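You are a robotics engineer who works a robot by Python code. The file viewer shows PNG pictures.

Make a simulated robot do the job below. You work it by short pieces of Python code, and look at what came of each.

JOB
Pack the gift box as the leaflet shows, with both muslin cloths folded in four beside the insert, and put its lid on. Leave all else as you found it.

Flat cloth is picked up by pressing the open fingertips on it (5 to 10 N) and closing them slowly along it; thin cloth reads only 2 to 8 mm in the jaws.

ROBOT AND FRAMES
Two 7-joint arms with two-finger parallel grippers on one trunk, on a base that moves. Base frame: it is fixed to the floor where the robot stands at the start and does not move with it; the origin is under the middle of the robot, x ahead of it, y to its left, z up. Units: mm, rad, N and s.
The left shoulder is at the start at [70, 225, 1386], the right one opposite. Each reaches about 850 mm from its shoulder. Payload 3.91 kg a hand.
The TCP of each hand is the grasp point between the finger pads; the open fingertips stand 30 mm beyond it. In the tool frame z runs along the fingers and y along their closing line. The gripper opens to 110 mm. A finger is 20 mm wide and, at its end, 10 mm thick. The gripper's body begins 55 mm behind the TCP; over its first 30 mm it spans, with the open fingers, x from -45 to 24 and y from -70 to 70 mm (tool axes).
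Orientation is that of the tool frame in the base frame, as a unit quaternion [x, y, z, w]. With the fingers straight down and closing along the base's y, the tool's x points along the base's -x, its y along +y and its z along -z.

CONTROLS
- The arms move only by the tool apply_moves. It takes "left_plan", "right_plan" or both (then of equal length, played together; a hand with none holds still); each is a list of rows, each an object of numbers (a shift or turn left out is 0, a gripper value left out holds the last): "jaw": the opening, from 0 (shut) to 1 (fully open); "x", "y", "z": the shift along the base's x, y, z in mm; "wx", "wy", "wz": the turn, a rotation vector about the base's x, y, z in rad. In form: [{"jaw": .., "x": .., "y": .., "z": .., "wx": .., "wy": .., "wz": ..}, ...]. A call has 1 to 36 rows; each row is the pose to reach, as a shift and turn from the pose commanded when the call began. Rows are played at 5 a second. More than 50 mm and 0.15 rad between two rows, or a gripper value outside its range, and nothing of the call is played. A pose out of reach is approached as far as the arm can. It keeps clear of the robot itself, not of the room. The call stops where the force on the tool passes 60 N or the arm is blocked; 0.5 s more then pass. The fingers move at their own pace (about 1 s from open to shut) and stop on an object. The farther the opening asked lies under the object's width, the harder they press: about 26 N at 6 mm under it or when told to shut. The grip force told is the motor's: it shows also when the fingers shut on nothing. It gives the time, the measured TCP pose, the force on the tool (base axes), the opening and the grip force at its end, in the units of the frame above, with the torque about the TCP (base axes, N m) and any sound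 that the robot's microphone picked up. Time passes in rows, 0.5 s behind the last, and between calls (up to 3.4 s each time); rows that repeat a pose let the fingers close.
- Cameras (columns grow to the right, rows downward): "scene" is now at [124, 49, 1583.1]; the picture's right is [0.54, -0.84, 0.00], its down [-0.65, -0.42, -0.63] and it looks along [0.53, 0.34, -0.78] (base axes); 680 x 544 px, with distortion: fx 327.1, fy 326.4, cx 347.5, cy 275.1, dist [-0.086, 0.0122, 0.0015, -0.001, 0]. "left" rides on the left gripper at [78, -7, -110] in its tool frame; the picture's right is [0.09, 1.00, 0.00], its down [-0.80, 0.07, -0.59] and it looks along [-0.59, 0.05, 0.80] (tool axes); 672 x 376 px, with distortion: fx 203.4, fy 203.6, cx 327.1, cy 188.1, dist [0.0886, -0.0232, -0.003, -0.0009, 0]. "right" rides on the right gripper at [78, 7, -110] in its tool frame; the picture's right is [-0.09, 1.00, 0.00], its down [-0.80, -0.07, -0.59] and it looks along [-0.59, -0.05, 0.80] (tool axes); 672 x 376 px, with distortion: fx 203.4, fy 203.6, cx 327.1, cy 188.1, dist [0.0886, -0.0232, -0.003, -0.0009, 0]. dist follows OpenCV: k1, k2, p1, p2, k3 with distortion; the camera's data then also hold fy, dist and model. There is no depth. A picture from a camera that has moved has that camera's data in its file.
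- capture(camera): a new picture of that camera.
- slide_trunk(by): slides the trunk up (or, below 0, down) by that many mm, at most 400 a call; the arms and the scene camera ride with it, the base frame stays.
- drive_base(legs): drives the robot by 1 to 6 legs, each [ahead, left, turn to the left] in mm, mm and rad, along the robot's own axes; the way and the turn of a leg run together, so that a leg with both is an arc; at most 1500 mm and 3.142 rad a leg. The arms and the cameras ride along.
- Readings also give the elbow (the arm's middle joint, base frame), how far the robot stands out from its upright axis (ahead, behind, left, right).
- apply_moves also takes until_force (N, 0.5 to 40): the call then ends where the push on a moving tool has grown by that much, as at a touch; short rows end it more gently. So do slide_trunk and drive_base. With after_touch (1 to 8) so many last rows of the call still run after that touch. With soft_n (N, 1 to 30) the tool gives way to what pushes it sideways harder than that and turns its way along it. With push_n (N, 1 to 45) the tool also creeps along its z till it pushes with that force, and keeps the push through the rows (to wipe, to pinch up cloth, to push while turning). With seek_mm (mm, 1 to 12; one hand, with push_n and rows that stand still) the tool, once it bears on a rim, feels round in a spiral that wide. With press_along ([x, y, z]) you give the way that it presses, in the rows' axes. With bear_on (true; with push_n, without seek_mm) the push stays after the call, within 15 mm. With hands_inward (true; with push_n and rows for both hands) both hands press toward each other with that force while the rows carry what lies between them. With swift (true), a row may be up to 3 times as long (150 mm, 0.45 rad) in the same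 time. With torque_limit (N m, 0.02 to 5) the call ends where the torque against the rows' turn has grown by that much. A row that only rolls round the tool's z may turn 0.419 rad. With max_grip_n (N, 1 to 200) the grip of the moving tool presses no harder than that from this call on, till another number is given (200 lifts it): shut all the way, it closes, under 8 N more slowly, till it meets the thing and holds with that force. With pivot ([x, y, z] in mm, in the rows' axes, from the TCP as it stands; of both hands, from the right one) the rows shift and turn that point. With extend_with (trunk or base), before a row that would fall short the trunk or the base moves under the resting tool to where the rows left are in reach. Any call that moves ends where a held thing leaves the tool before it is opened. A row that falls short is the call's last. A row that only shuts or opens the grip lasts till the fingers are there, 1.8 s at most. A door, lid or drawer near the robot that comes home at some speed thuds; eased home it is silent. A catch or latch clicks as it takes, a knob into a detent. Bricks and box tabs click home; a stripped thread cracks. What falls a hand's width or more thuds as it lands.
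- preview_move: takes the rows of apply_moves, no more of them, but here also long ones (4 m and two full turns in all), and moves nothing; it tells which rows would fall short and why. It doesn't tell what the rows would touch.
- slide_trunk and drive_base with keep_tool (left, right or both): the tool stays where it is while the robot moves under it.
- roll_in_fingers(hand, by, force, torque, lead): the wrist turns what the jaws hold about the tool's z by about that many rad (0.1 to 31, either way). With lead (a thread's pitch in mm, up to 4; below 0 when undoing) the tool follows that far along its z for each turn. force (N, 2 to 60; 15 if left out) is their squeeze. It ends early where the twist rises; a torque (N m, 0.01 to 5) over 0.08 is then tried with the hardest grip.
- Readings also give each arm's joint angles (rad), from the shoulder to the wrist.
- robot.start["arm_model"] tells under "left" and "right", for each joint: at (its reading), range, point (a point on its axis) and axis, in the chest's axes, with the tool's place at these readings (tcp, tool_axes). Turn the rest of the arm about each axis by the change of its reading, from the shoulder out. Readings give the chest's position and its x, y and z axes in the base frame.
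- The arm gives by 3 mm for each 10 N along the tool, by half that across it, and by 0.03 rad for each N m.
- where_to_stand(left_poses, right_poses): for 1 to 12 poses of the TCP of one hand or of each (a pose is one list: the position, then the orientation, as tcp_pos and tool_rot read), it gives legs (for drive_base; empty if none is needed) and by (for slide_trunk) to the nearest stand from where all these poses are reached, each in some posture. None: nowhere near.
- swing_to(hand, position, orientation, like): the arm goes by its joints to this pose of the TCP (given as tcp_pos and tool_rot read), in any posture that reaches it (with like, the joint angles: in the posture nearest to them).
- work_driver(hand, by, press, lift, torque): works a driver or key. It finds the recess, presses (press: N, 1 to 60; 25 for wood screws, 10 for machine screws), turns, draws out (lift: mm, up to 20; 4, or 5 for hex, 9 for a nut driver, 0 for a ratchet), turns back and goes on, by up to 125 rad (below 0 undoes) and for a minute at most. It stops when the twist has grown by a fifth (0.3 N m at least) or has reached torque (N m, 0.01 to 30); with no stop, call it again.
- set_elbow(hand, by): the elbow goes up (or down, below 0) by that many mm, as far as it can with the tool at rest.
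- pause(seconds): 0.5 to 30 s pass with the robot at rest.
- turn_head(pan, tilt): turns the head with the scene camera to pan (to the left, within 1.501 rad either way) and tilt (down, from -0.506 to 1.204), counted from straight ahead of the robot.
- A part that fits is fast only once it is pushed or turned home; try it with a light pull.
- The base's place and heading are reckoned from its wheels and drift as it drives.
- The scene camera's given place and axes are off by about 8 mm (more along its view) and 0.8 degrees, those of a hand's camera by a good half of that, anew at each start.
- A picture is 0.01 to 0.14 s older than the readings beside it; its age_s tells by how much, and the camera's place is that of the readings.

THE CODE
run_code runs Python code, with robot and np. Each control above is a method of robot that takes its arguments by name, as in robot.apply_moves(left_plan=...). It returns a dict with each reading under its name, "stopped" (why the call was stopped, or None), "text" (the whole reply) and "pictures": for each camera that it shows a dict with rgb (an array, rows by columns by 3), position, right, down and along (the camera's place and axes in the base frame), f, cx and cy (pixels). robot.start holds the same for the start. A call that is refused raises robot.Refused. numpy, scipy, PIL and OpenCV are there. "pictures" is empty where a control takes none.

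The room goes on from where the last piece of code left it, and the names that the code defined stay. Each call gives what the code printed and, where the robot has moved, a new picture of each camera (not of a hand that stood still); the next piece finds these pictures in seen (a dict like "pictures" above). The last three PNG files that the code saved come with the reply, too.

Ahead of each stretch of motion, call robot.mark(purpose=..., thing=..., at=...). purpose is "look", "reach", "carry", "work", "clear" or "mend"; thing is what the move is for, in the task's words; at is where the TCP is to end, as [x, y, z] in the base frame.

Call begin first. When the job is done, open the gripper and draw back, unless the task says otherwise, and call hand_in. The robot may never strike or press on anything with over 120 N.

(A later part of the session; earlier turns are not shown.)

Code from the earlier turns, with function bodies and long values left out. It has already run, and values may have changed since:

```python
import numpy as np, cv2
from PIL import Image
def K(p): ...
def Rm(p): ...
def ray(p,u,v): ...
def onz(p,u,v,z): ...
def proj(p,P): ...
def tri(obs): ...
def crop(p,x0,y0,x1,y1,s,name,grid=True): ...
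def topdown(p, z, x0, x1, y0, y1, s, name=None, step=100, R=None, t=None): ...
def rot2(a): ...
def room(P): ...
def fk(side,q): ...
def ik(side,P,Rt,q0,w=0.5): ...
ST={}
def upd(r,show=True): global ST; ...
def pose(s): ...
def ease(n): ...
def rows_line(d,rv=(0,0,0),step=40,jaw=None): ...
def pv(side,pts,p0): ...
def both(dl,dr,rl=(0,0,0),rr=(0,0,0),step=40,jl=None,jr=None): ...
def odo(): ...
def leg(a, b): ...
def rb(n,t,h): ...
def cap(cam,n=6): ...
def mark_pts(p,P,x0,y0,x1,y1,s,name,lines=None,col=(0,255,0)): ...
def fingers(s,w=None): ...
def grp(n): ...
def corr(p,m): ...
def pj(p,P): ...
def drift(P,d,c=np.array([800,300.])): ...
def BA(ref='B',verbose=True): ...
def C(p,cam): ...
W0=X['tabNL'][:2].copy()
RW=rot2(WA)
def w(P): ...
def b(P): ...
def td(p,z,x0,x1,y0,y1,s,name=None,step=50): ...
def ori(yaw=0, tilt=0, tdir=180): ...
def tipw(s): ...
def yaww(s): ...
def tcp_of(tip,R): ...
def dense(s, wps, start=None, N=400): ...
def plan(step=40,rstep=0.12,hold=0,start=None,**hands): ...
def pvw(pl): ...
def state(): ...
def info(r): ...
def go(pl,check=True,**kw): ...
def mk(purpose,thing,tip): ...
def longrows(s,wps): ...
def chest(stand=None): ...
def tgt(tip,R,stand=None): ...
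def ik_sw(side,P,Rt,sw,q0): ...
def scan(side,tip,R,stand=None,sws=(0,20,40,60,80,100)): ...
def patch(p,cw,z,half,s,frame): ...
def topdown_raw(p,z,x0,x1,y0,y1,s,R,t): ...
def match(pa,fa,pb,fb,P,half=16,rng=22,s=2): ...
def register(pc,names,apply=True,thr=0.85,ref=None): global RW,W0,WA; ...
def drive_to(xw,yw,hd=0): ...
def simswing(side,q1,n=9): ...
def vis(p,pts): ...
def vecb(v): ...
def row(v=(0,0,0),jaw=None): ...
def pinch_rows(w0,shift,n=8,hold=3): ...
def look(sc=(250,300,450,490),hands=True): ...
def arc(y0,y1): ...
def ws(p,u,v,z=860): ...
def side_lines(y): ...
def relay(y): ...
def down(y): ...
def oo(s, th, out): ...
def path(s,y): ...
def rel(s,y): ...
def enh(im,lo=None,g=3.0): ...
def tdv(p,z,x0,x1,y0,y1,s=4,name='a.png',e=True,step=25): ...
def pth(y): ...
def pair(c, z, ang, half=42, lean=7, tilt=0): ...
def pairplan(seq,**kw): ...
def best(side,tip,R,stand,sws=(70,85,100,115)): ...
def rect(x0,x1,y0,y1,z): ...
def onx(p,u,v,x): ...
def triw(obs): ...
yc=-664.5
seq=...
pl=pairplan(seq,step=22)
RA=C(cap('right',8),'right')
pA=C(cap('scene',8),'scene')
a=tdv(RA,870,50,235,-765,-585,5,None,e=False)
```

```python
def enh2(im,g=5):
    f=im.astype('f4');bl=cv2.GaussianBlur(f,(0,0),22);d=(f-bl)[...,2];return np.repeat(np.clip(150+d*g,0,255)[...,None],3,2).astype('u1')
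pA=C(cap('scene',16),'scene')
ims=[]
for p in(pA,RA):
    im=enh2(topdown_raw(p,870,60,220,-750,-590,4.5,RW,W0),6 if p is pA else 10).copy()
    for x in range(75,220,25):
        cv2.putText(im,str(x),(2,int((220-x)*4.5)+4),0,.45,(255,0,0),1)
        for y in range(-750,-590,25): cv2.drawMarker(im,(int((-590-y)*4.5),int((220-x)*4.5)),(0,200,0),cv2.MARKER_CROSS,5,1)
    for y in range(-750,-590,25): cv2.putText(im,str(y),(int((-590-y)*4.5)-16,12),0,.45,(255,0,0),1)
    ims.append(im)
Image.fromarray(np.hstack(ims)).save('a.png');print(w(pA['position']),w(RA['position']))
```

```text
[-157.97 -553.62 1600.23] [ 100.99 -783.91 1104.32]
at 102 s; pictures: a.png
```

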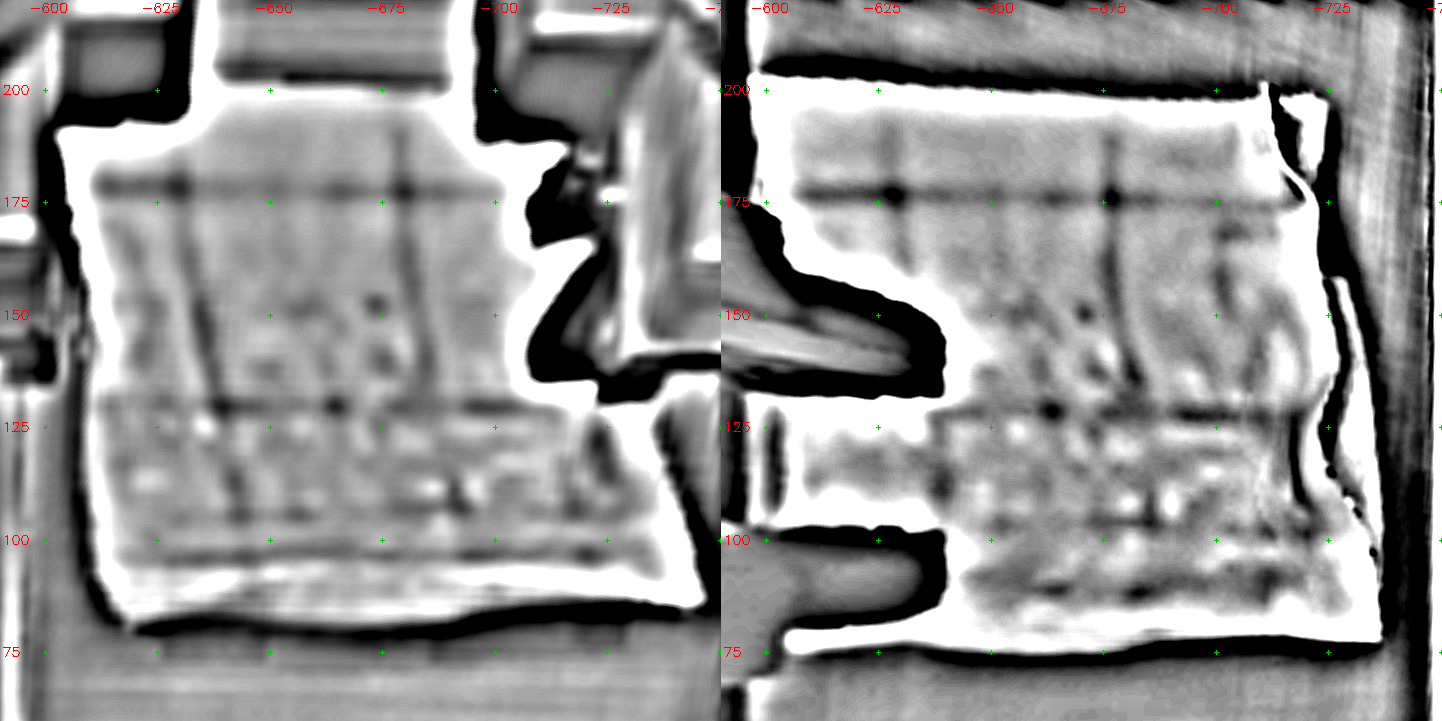

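```python
def withjaw(seq,j): return [((*l,j),(*r_,j)) for l,r_ in seq]
mk("mend","tucked corner of the cream muslin cloth",[90,-670,872])
yc=-671
seq=withjaw([pair([98,yc+8],945,90,45,7,4),pair([90,yc],910,90,42,7,8),pair([89,yc],878,90,42,7,8)],30)
go(pairplan(seq,step=24,hold=1))
r=go(dict(left_plan=[row()]*4,right_plan=[row()]*4),check=False,push_n=7)
pA=look((330,330,550,490))
```

```text
t 104.5 stopped: None ["left joints allow a turn about the tool's z of: [2.793, -2.618]", "right joints allow a turn about the tool's z of: [2.269, -2.793]"]
  left tip [  86.62 -629.21  877.96] yaw -90.19 tilt 10.1 F [-0.12  0.57 -0.5 ] w 30.3 g 0.1 q [1.33, 0.007, -2.046, 1.506, -0.949, -0.34, 1.461]
  right tip [  88.42 -713.31  874.71] yaw 90.06 tilt 10.6 F [-0.51  0.07 -0.8 ] w 30.5 g 0.1 q [1.358, 0.805, -2.124, 1.901, -0.733, -0.405, 0.934]
t 105.6 stopped: None ["left joints allow a turn about the tool's z of: [2.793, -2.618]", "right joints allow a turn about the tool's z of: [2.269, -2.793]"]
  left tip [  87.95 -631.94  870.38] yaw -90.24 tilt 10.2 F [-0.16 -0.47  2.5 ] w 30.2 g 0.1 q [1.312, -0.003, -2.056, 1.473, -0.934, -0.339, 1.44]
  right tip [  88.99 -711.55  870.1 ] yaw 90.07 tilt 10.5 F [-0.83 -3.31  7.6 ] w 30.2 g 0.0 q [1.347, 0.794, -2.122, 1.883, -0.731, -0.405, 0.932]
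at 106 s; pictures: scene, right, left, a.png, b.png
```

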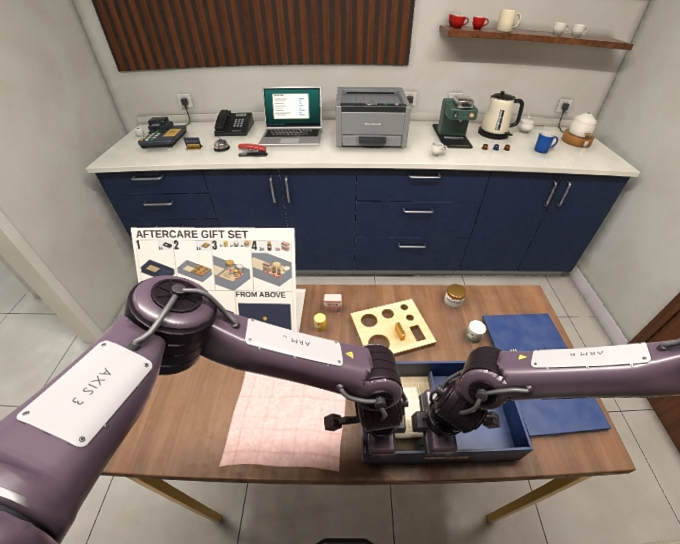

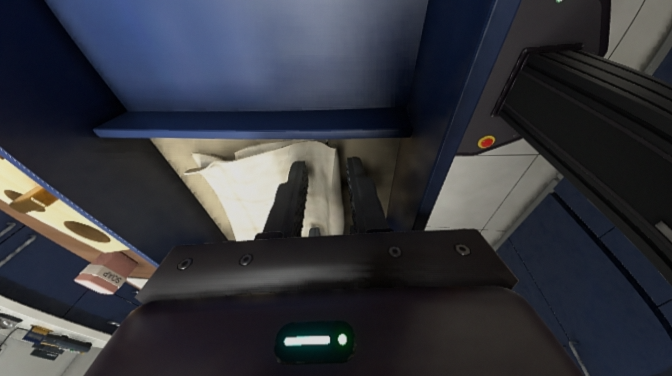

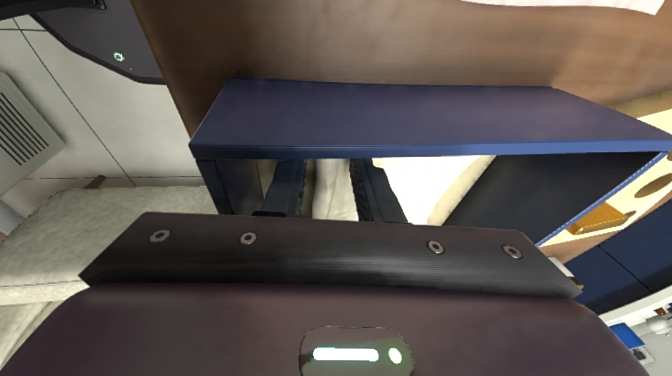

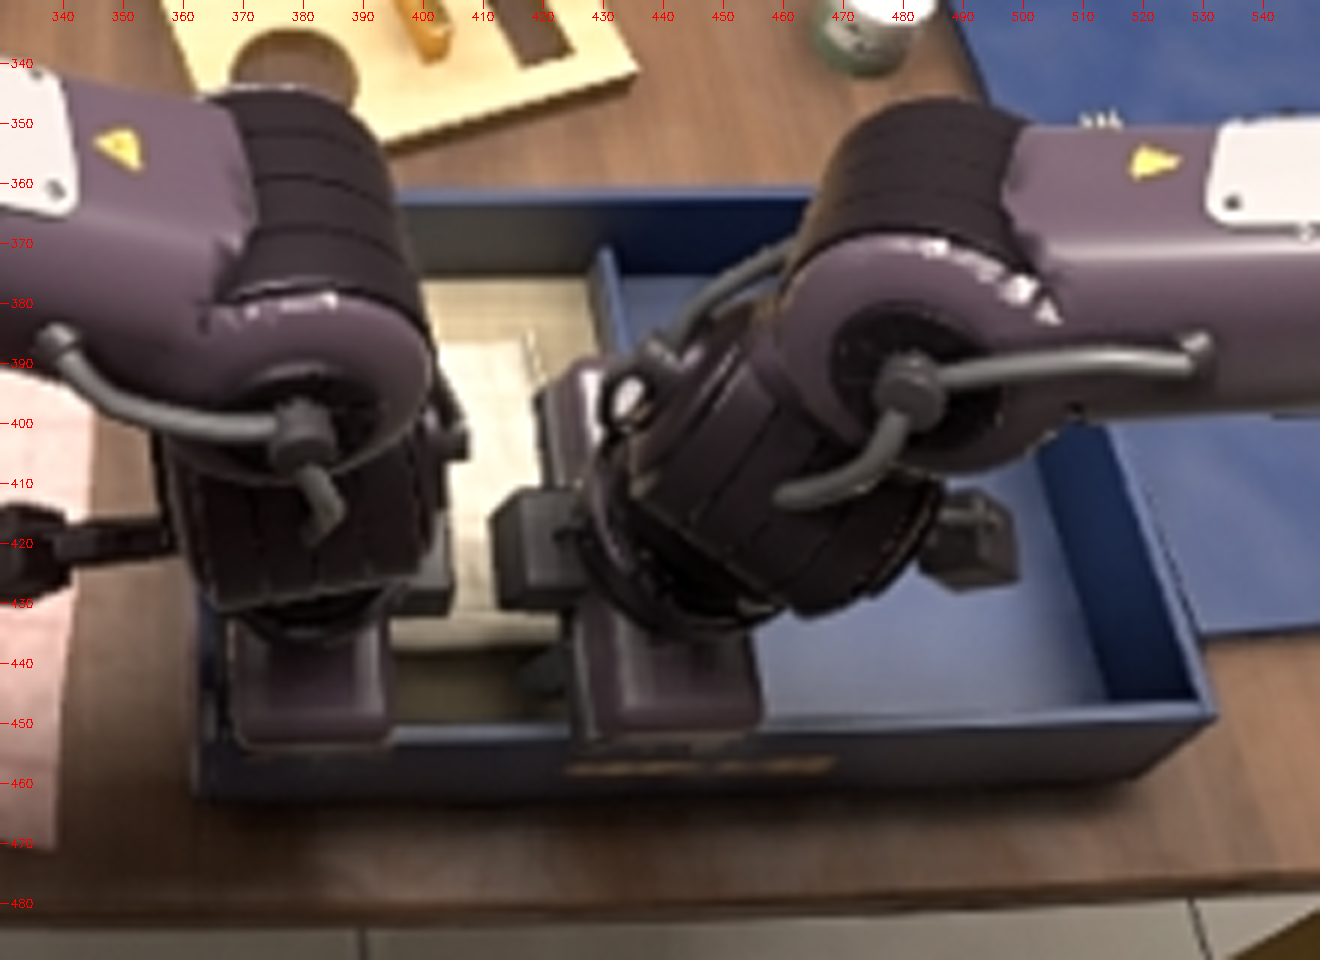

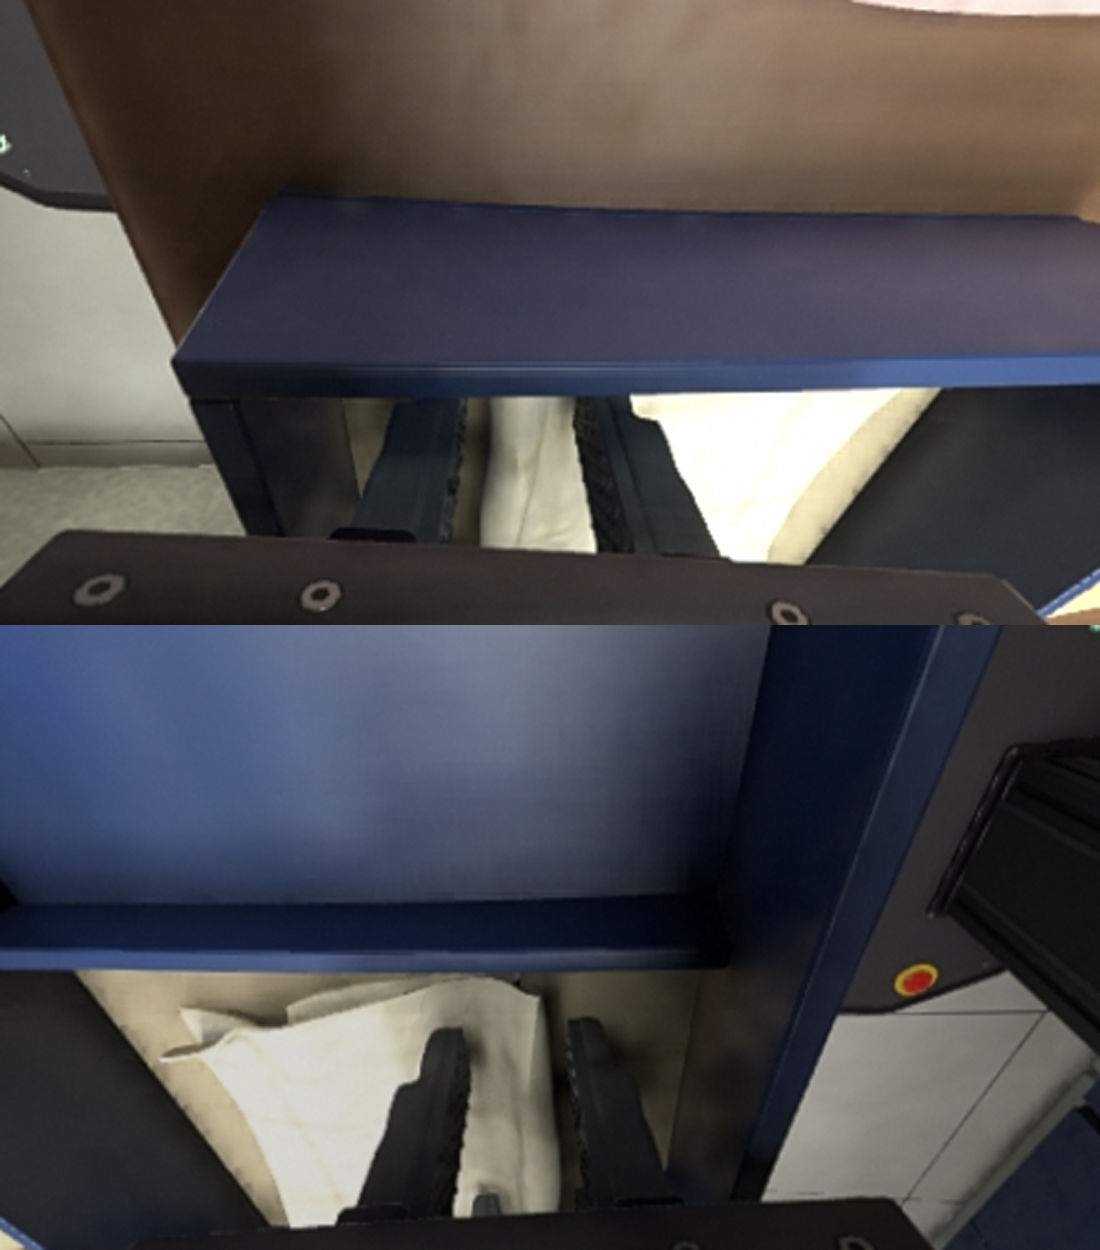

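```python
mk("mend","tucked corner of the cream muslin cloth",[95,-671,870])
pr=[row()]+pinch_rows(30,[7,0,0],6,3)
r=go(dict(left_plan=pr,right_plan=pr),check=False,push_n=6)
if min(ST['left_width'],ST['right_width'])>2:
    mk("mend","tucked corner of the cream muslin cloth",[170,-671,1005])
    go(pairplan([pair([105,yc],895,90,39.5,7,6),pair([140,yc],945,90,39.5,7,2),pair([165,yc],1005,90,39.5,7,0)],step=22))
pA=look((330,330,550,490))
```

```text
t 109.0 stopped: None ["left joints allow a turn about the tool's z of: [2.793, -2.618]", "right joints allow a turn about the tool's z of: [2.269, -2.793]"]
  left tip [  94.62 -632.46  869.2 ] yaw -90.21 tilt 10.5 F [-3.19 -1.86  6.2 ] w 3.7 g 26.1 q [1.311, 0.0, -2.054, 1.454, -0.918, -0.328, 1.417]
  right tip [  96.35 -709.8   871.83] yaw 89.95 tilt 10.7 F [-2.88  2.06  5.  ] w 3.7 g 25.7 q [1.347, 0.787, -2.11, 1.862, -0.733, -0.382, 0.925]
t 111.2 stopped: None ["left joints allow a turn about the tool's z of: [2.793, -1.745]", "right joints allow a turn about the tool's z of: [2.094, -2.793]"]
  left tip [ 169.33 -630.85 1005.72] yaw -90.16 tilt 6.9 F [ 0.29 -1.9   0.7 ] w 3.7 g 26.0 q [1.557, 0.04, -1.847, 1.368, -1.176, 0.059, 1.344]
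  right tip [ 164.52 -712.46 1003.83] yaw 89.77 tilt 7.1 F [ 0.19 -0.07  0.4 ] w 3.7 g 26.0 q [1.613, 0.752, -1.923, 1.782, -1.143, 0.026, 1.018]
at 112 s; pictures: scene, right, left, a.png, b.png
```

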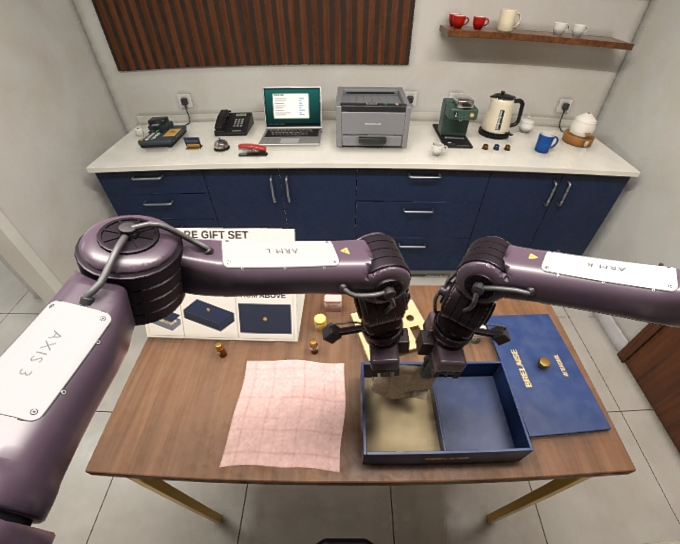

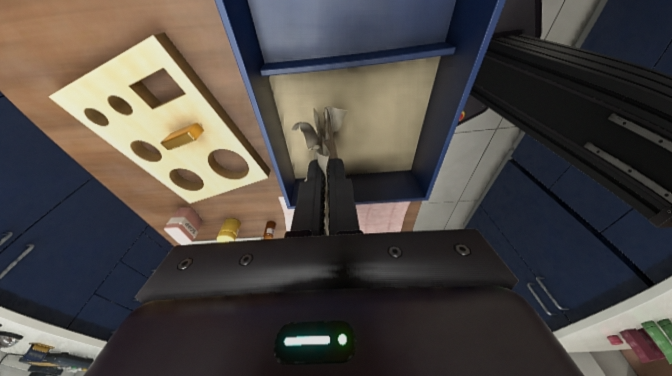

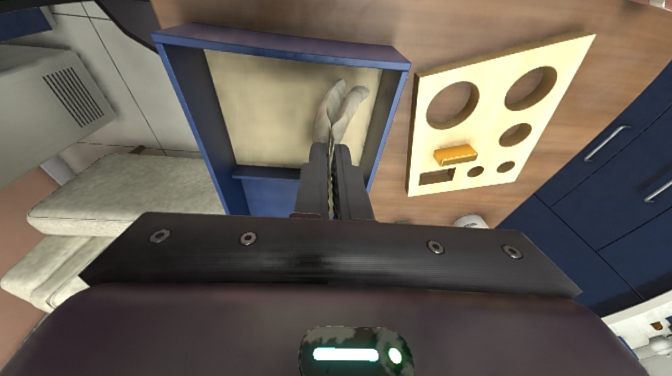

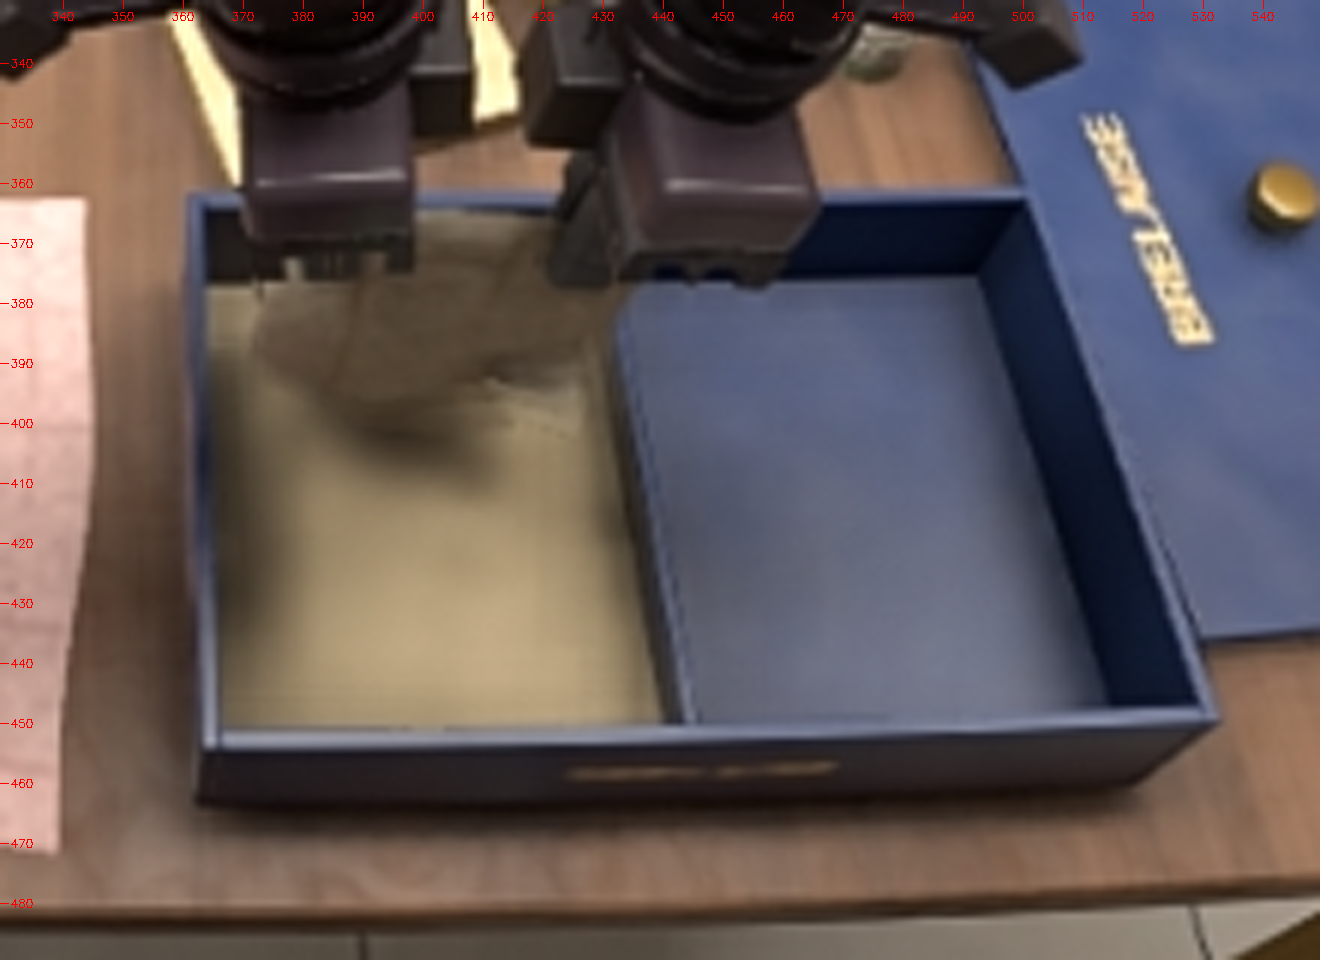

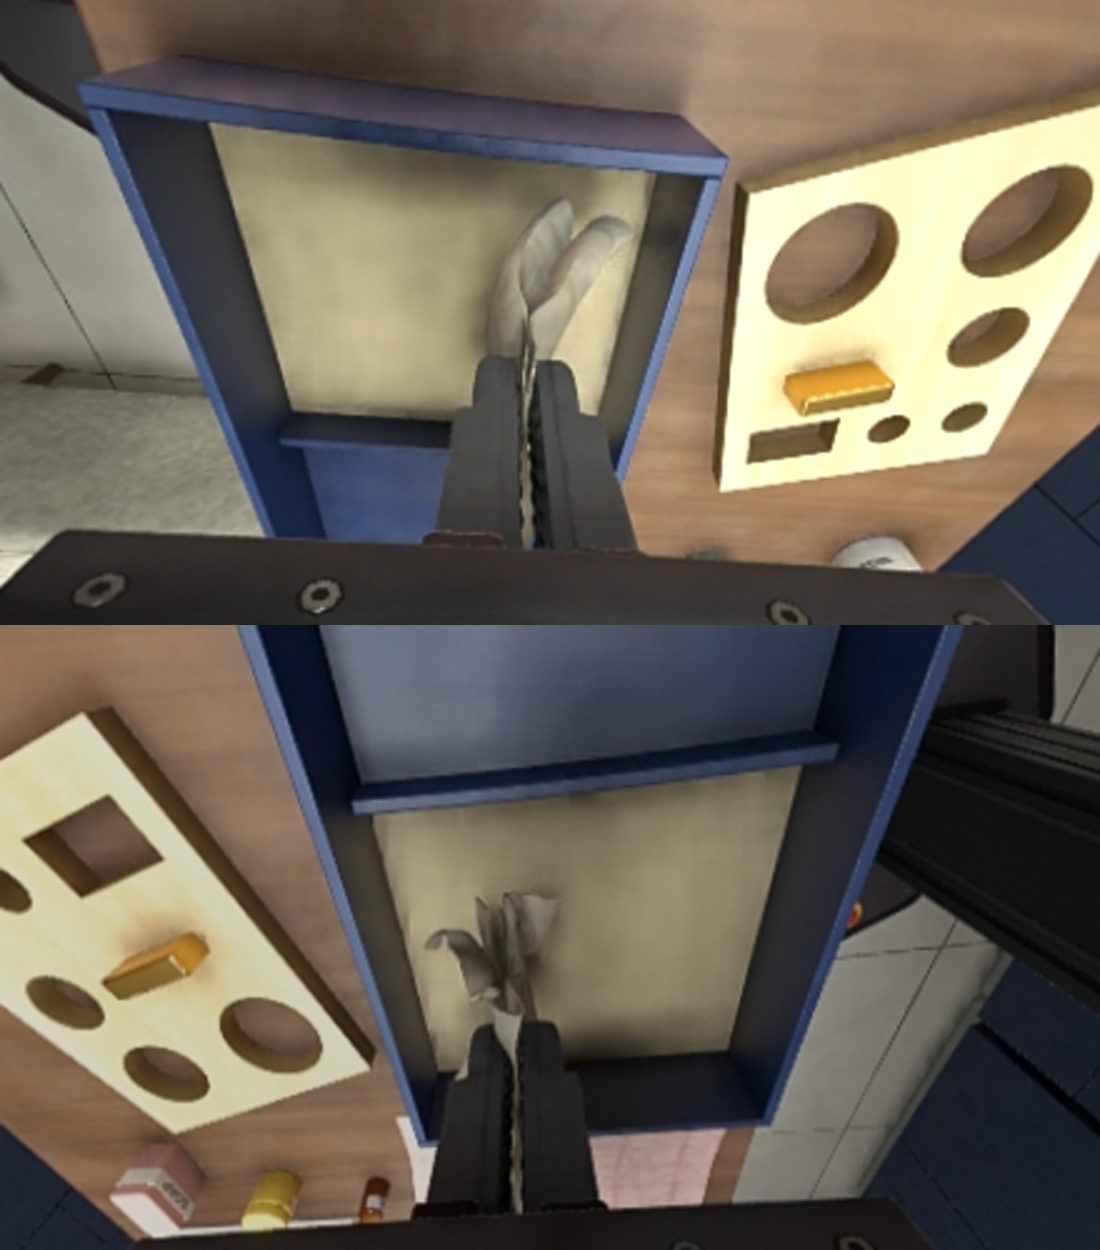

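```python
RA=C(cap('right',8),'right');LA=C(cap('left',4),'left');pA=C(cap('scene',10),'scene')
crop(RA,280,95,365,170,12,'a.png');crop(pA,362,355,447,415,14,'b.png');crop(LA,300,65,385,150,10,'c.png')
```

```text
at 113 s; pictures: a.png, b.png, c.png
```

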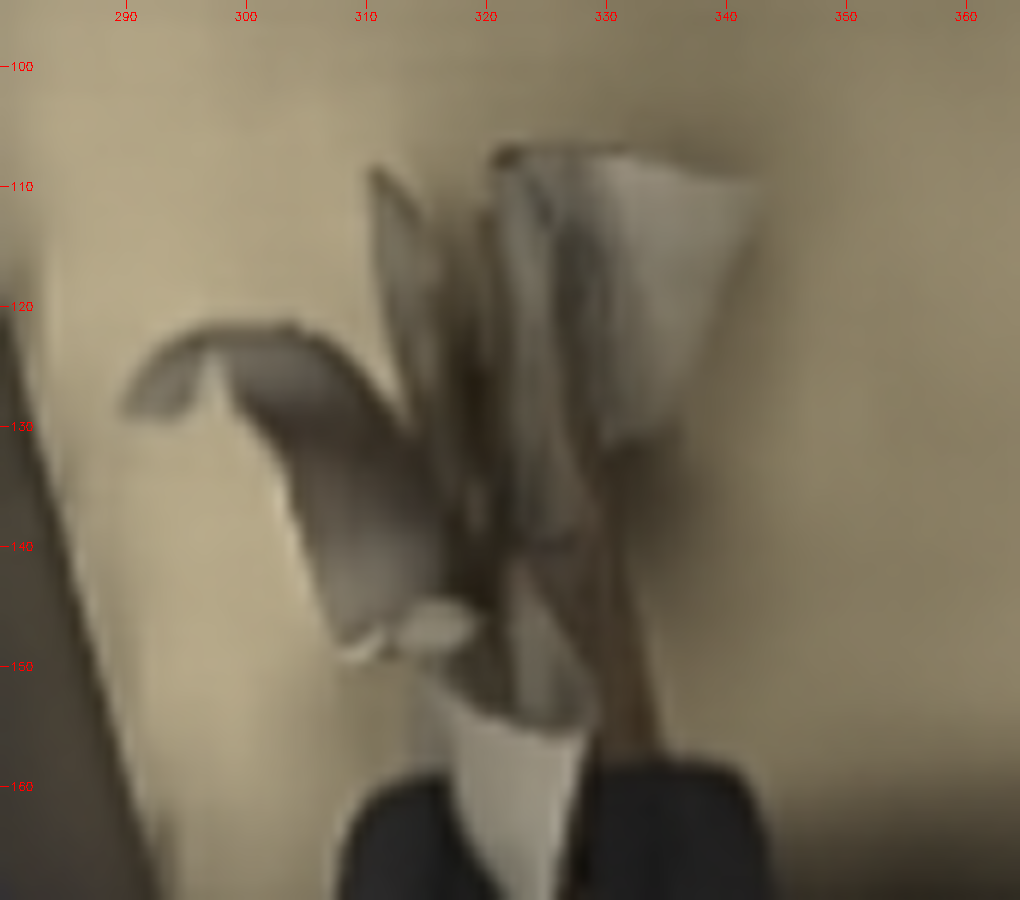

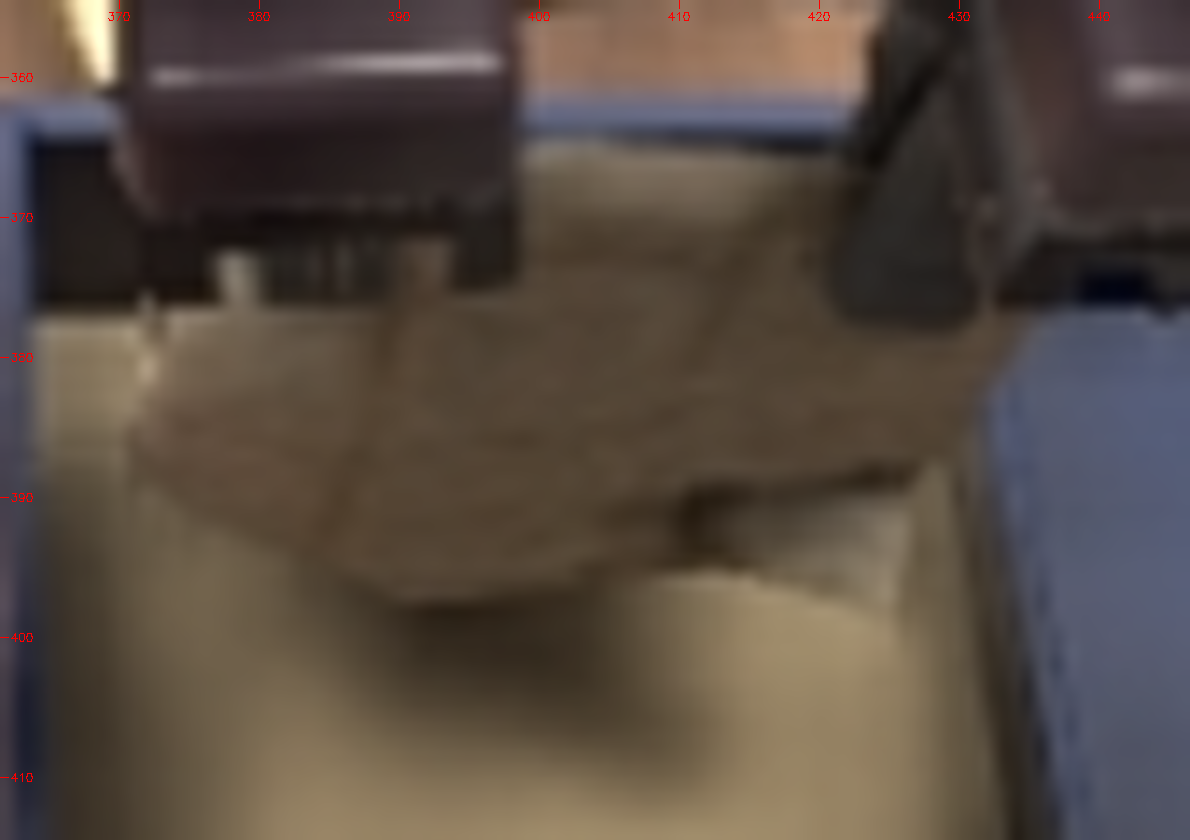

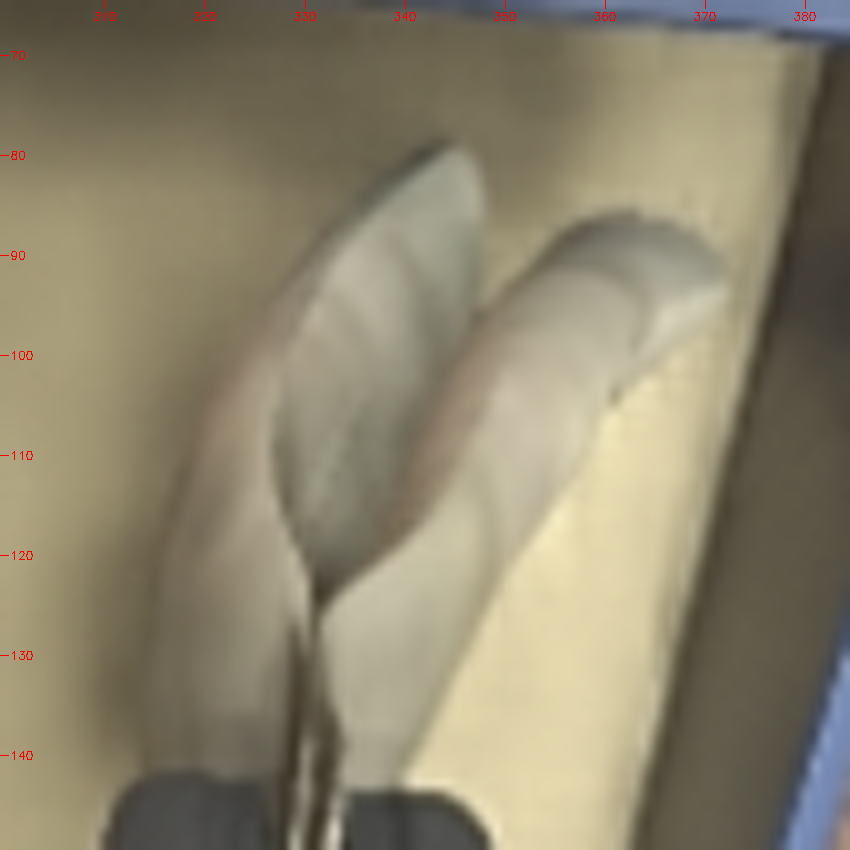

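```python
yc=-668;h=39.5
def P_(x,z,t): return pair([x,yc],z,90,h,7,t)
seq=[P_(195,1045,2),P_(250,1045,5),P_(268,1020,6),P_(262,995,8),P_(235,983,12),P_(205,970,14),P_(180,938,14),P_(158,900,14),P_(135,884,14)]
pl=pairplan(seq,step=20);print(len(pl['left_plan']))
mk("mend","tucked corner of the cream muslin cloth",[135,yc,884]);go(pl)
pA=look((330,330,550,490))
```

```text
19
t 117.2 stopped: None ["left joints allow a turn about the tool's z of: [2.793, -2.618]", "right joints allow a turn about the tool's z of: [2.443, -2.793]"]
  left tip [ 131.8  -627.81  882.09] yaw -90.07 tilt 15.5 F [ 0.53 -0.29  0.1 ] w 3.7 g 25.8 q [1.358, 0.014, -2.063, 1.466, -0.897, -0.389, 1.407]
  right tip [ 134.97 -706.25  882.39] yaw 90.48 tilt 15.5 F [-0.92  0.11 -0.6 ] w 3.7 g 26.0 q [1.377, 0.773, -2.103, 1.848, -0.696, -0.44, 0.897]
at 118 s; pictures: scene, right, left, a.png, b.png
```

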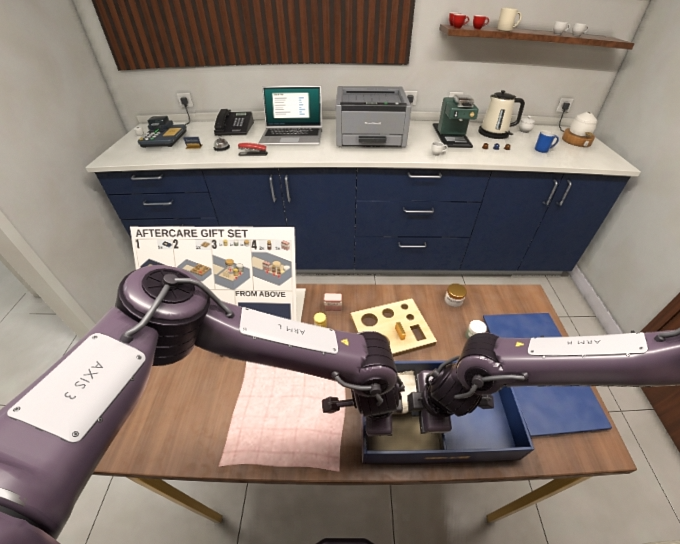

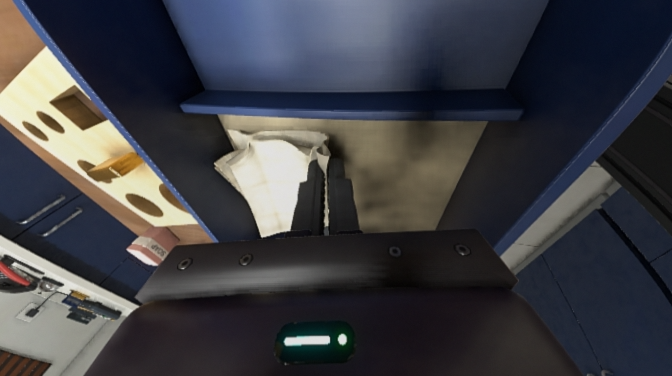

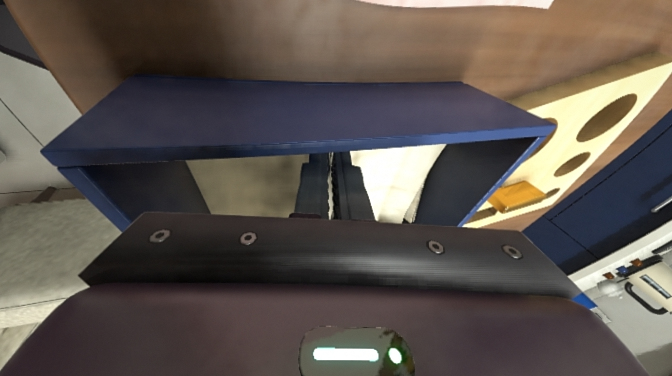

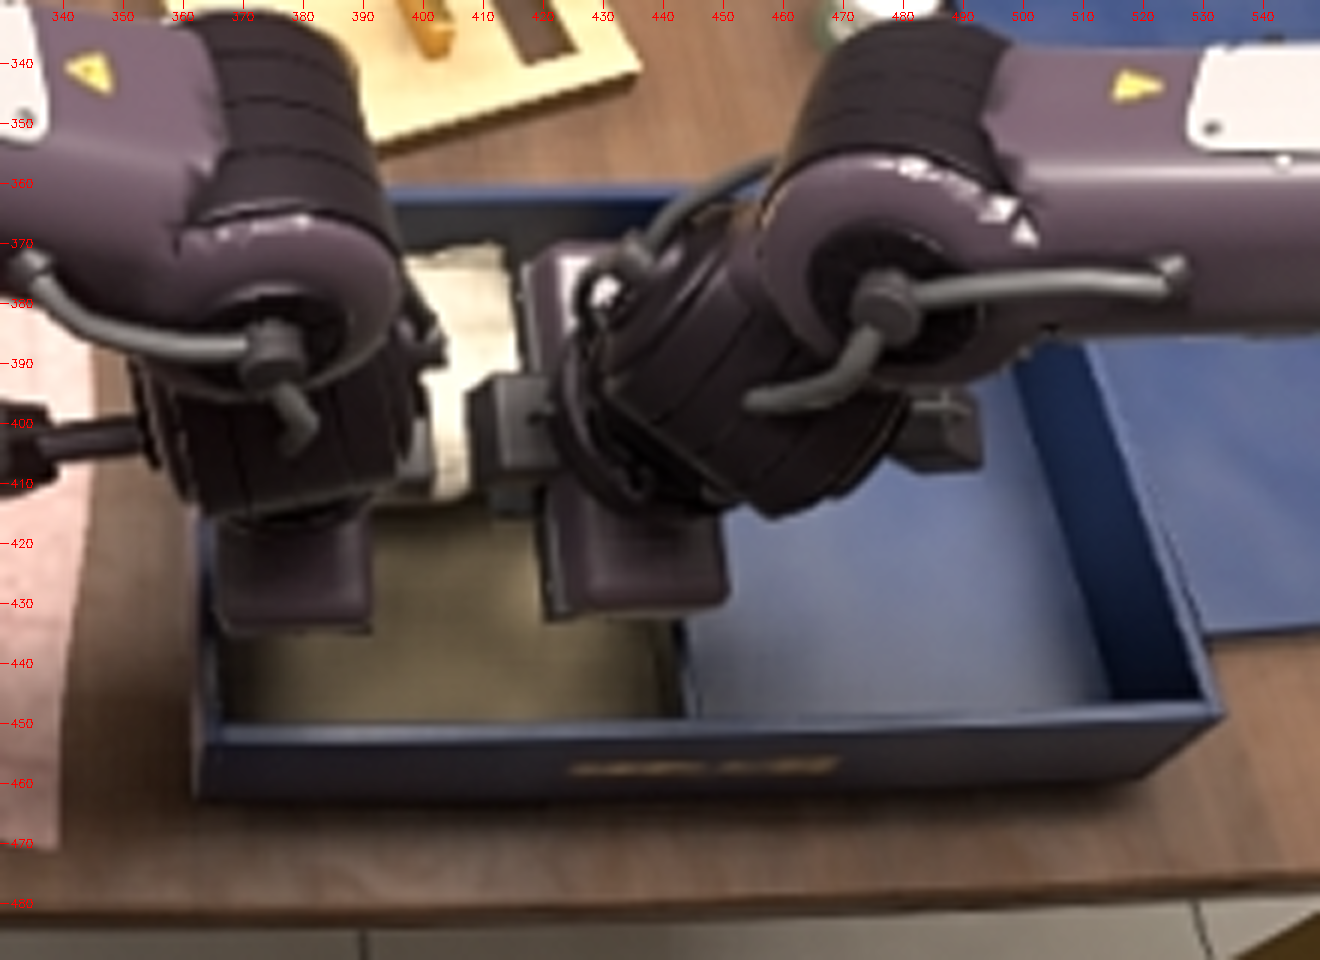

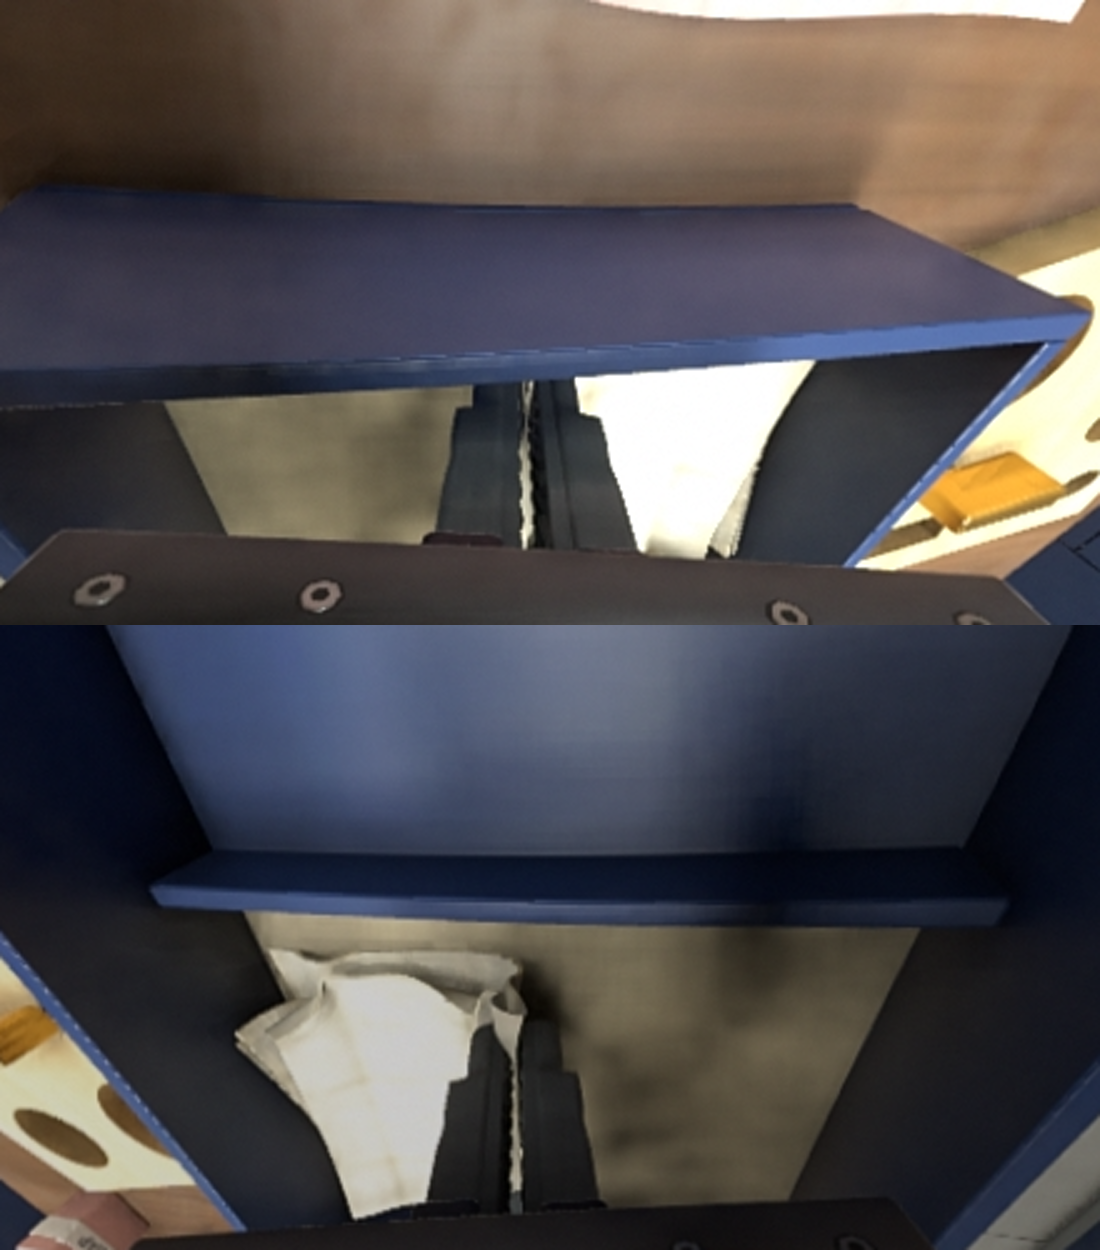

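```python
mk("carry","cream muslin cloth into the gift box",[94,yc,879])
go(pairplan([P_(115,880,14),P_(95,879,14)],step=14))
mk("clear","cream muslin cloth",[110,yc+30,975])
seq=[pair([81,yc],881,90,40,7,9),pair([79,yc],900,90,40,7,3),pair([95,yc+10],945,90,46,6,0),pair([115,yc+30],975,90,62,4,0)]
pl=pairplan(seq,step=22)
for s in('left','right'): pl[s+'_plan']=[row(jaw=15)]*3+[dict(r_,jaw=15/110) for r_ in pl[s+'_plan']]
go(pl)
RA=C(cap('right',8),'right');pA=C(cap('scene',8),'scene')
tdv(RA,870,50,235,-765,-585,5,'a.png',e=False);crop(RA,220,55,380,135,9,'b.png');crop(pA,350,360,460,460,9,'c.png')
```

```text
t 119.4 stopped: None ["left joints allow a turn about the tool's z of: [2.094, -2.618]", "right joints allow a turn about the tool's z of: [2.269, -2.793]"]
  left tip [  95.84 -629.34  878.4 ] yaw -89.98 tilt 15.6 F [0.85 0.02 0.  ] w 3.7 g 26.2 q [1.326, 0.014, -2.066, 1.548, -0.918, -0.471, 1.473]
  right tip [  95.74 -707.63  880.58] yaw 89.91 tilt 15.4 F [ 0.6   0.21 -0.7 ] w 3.7 g 26.2 q [1.349, 0.824, -2.136, 1.95, -0.661, -0.531, 0.906]
t 122.5 stopped: None ["left joints allow a turn about the tool's z of: [4.887, -1.571]", "right joints allow a turn about the tool's z of: [1.92, -4.363]"]
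  left tip [ 112.54 -574.17  974.17] yaw -90.10 tilt 3.8 F [-0.51  0.07 -0.2 ] w 14.3 g 0.0 q [1.51, 0.195, -1.878, 1.649, -1.189, -0.084, 1.445]
  right tip [ 114.79 -700.81  973.59] yaw 89.73 tilt 4.3 F [-0.   -0.32  1.5 ] w 14.6 g 0.0 q [1.569, 0.745, -1.969, 1.923, -1.124, -0.113, 1.143]
at 122 s; pictures: scene, right, left, a.png, b.png, c.png
```

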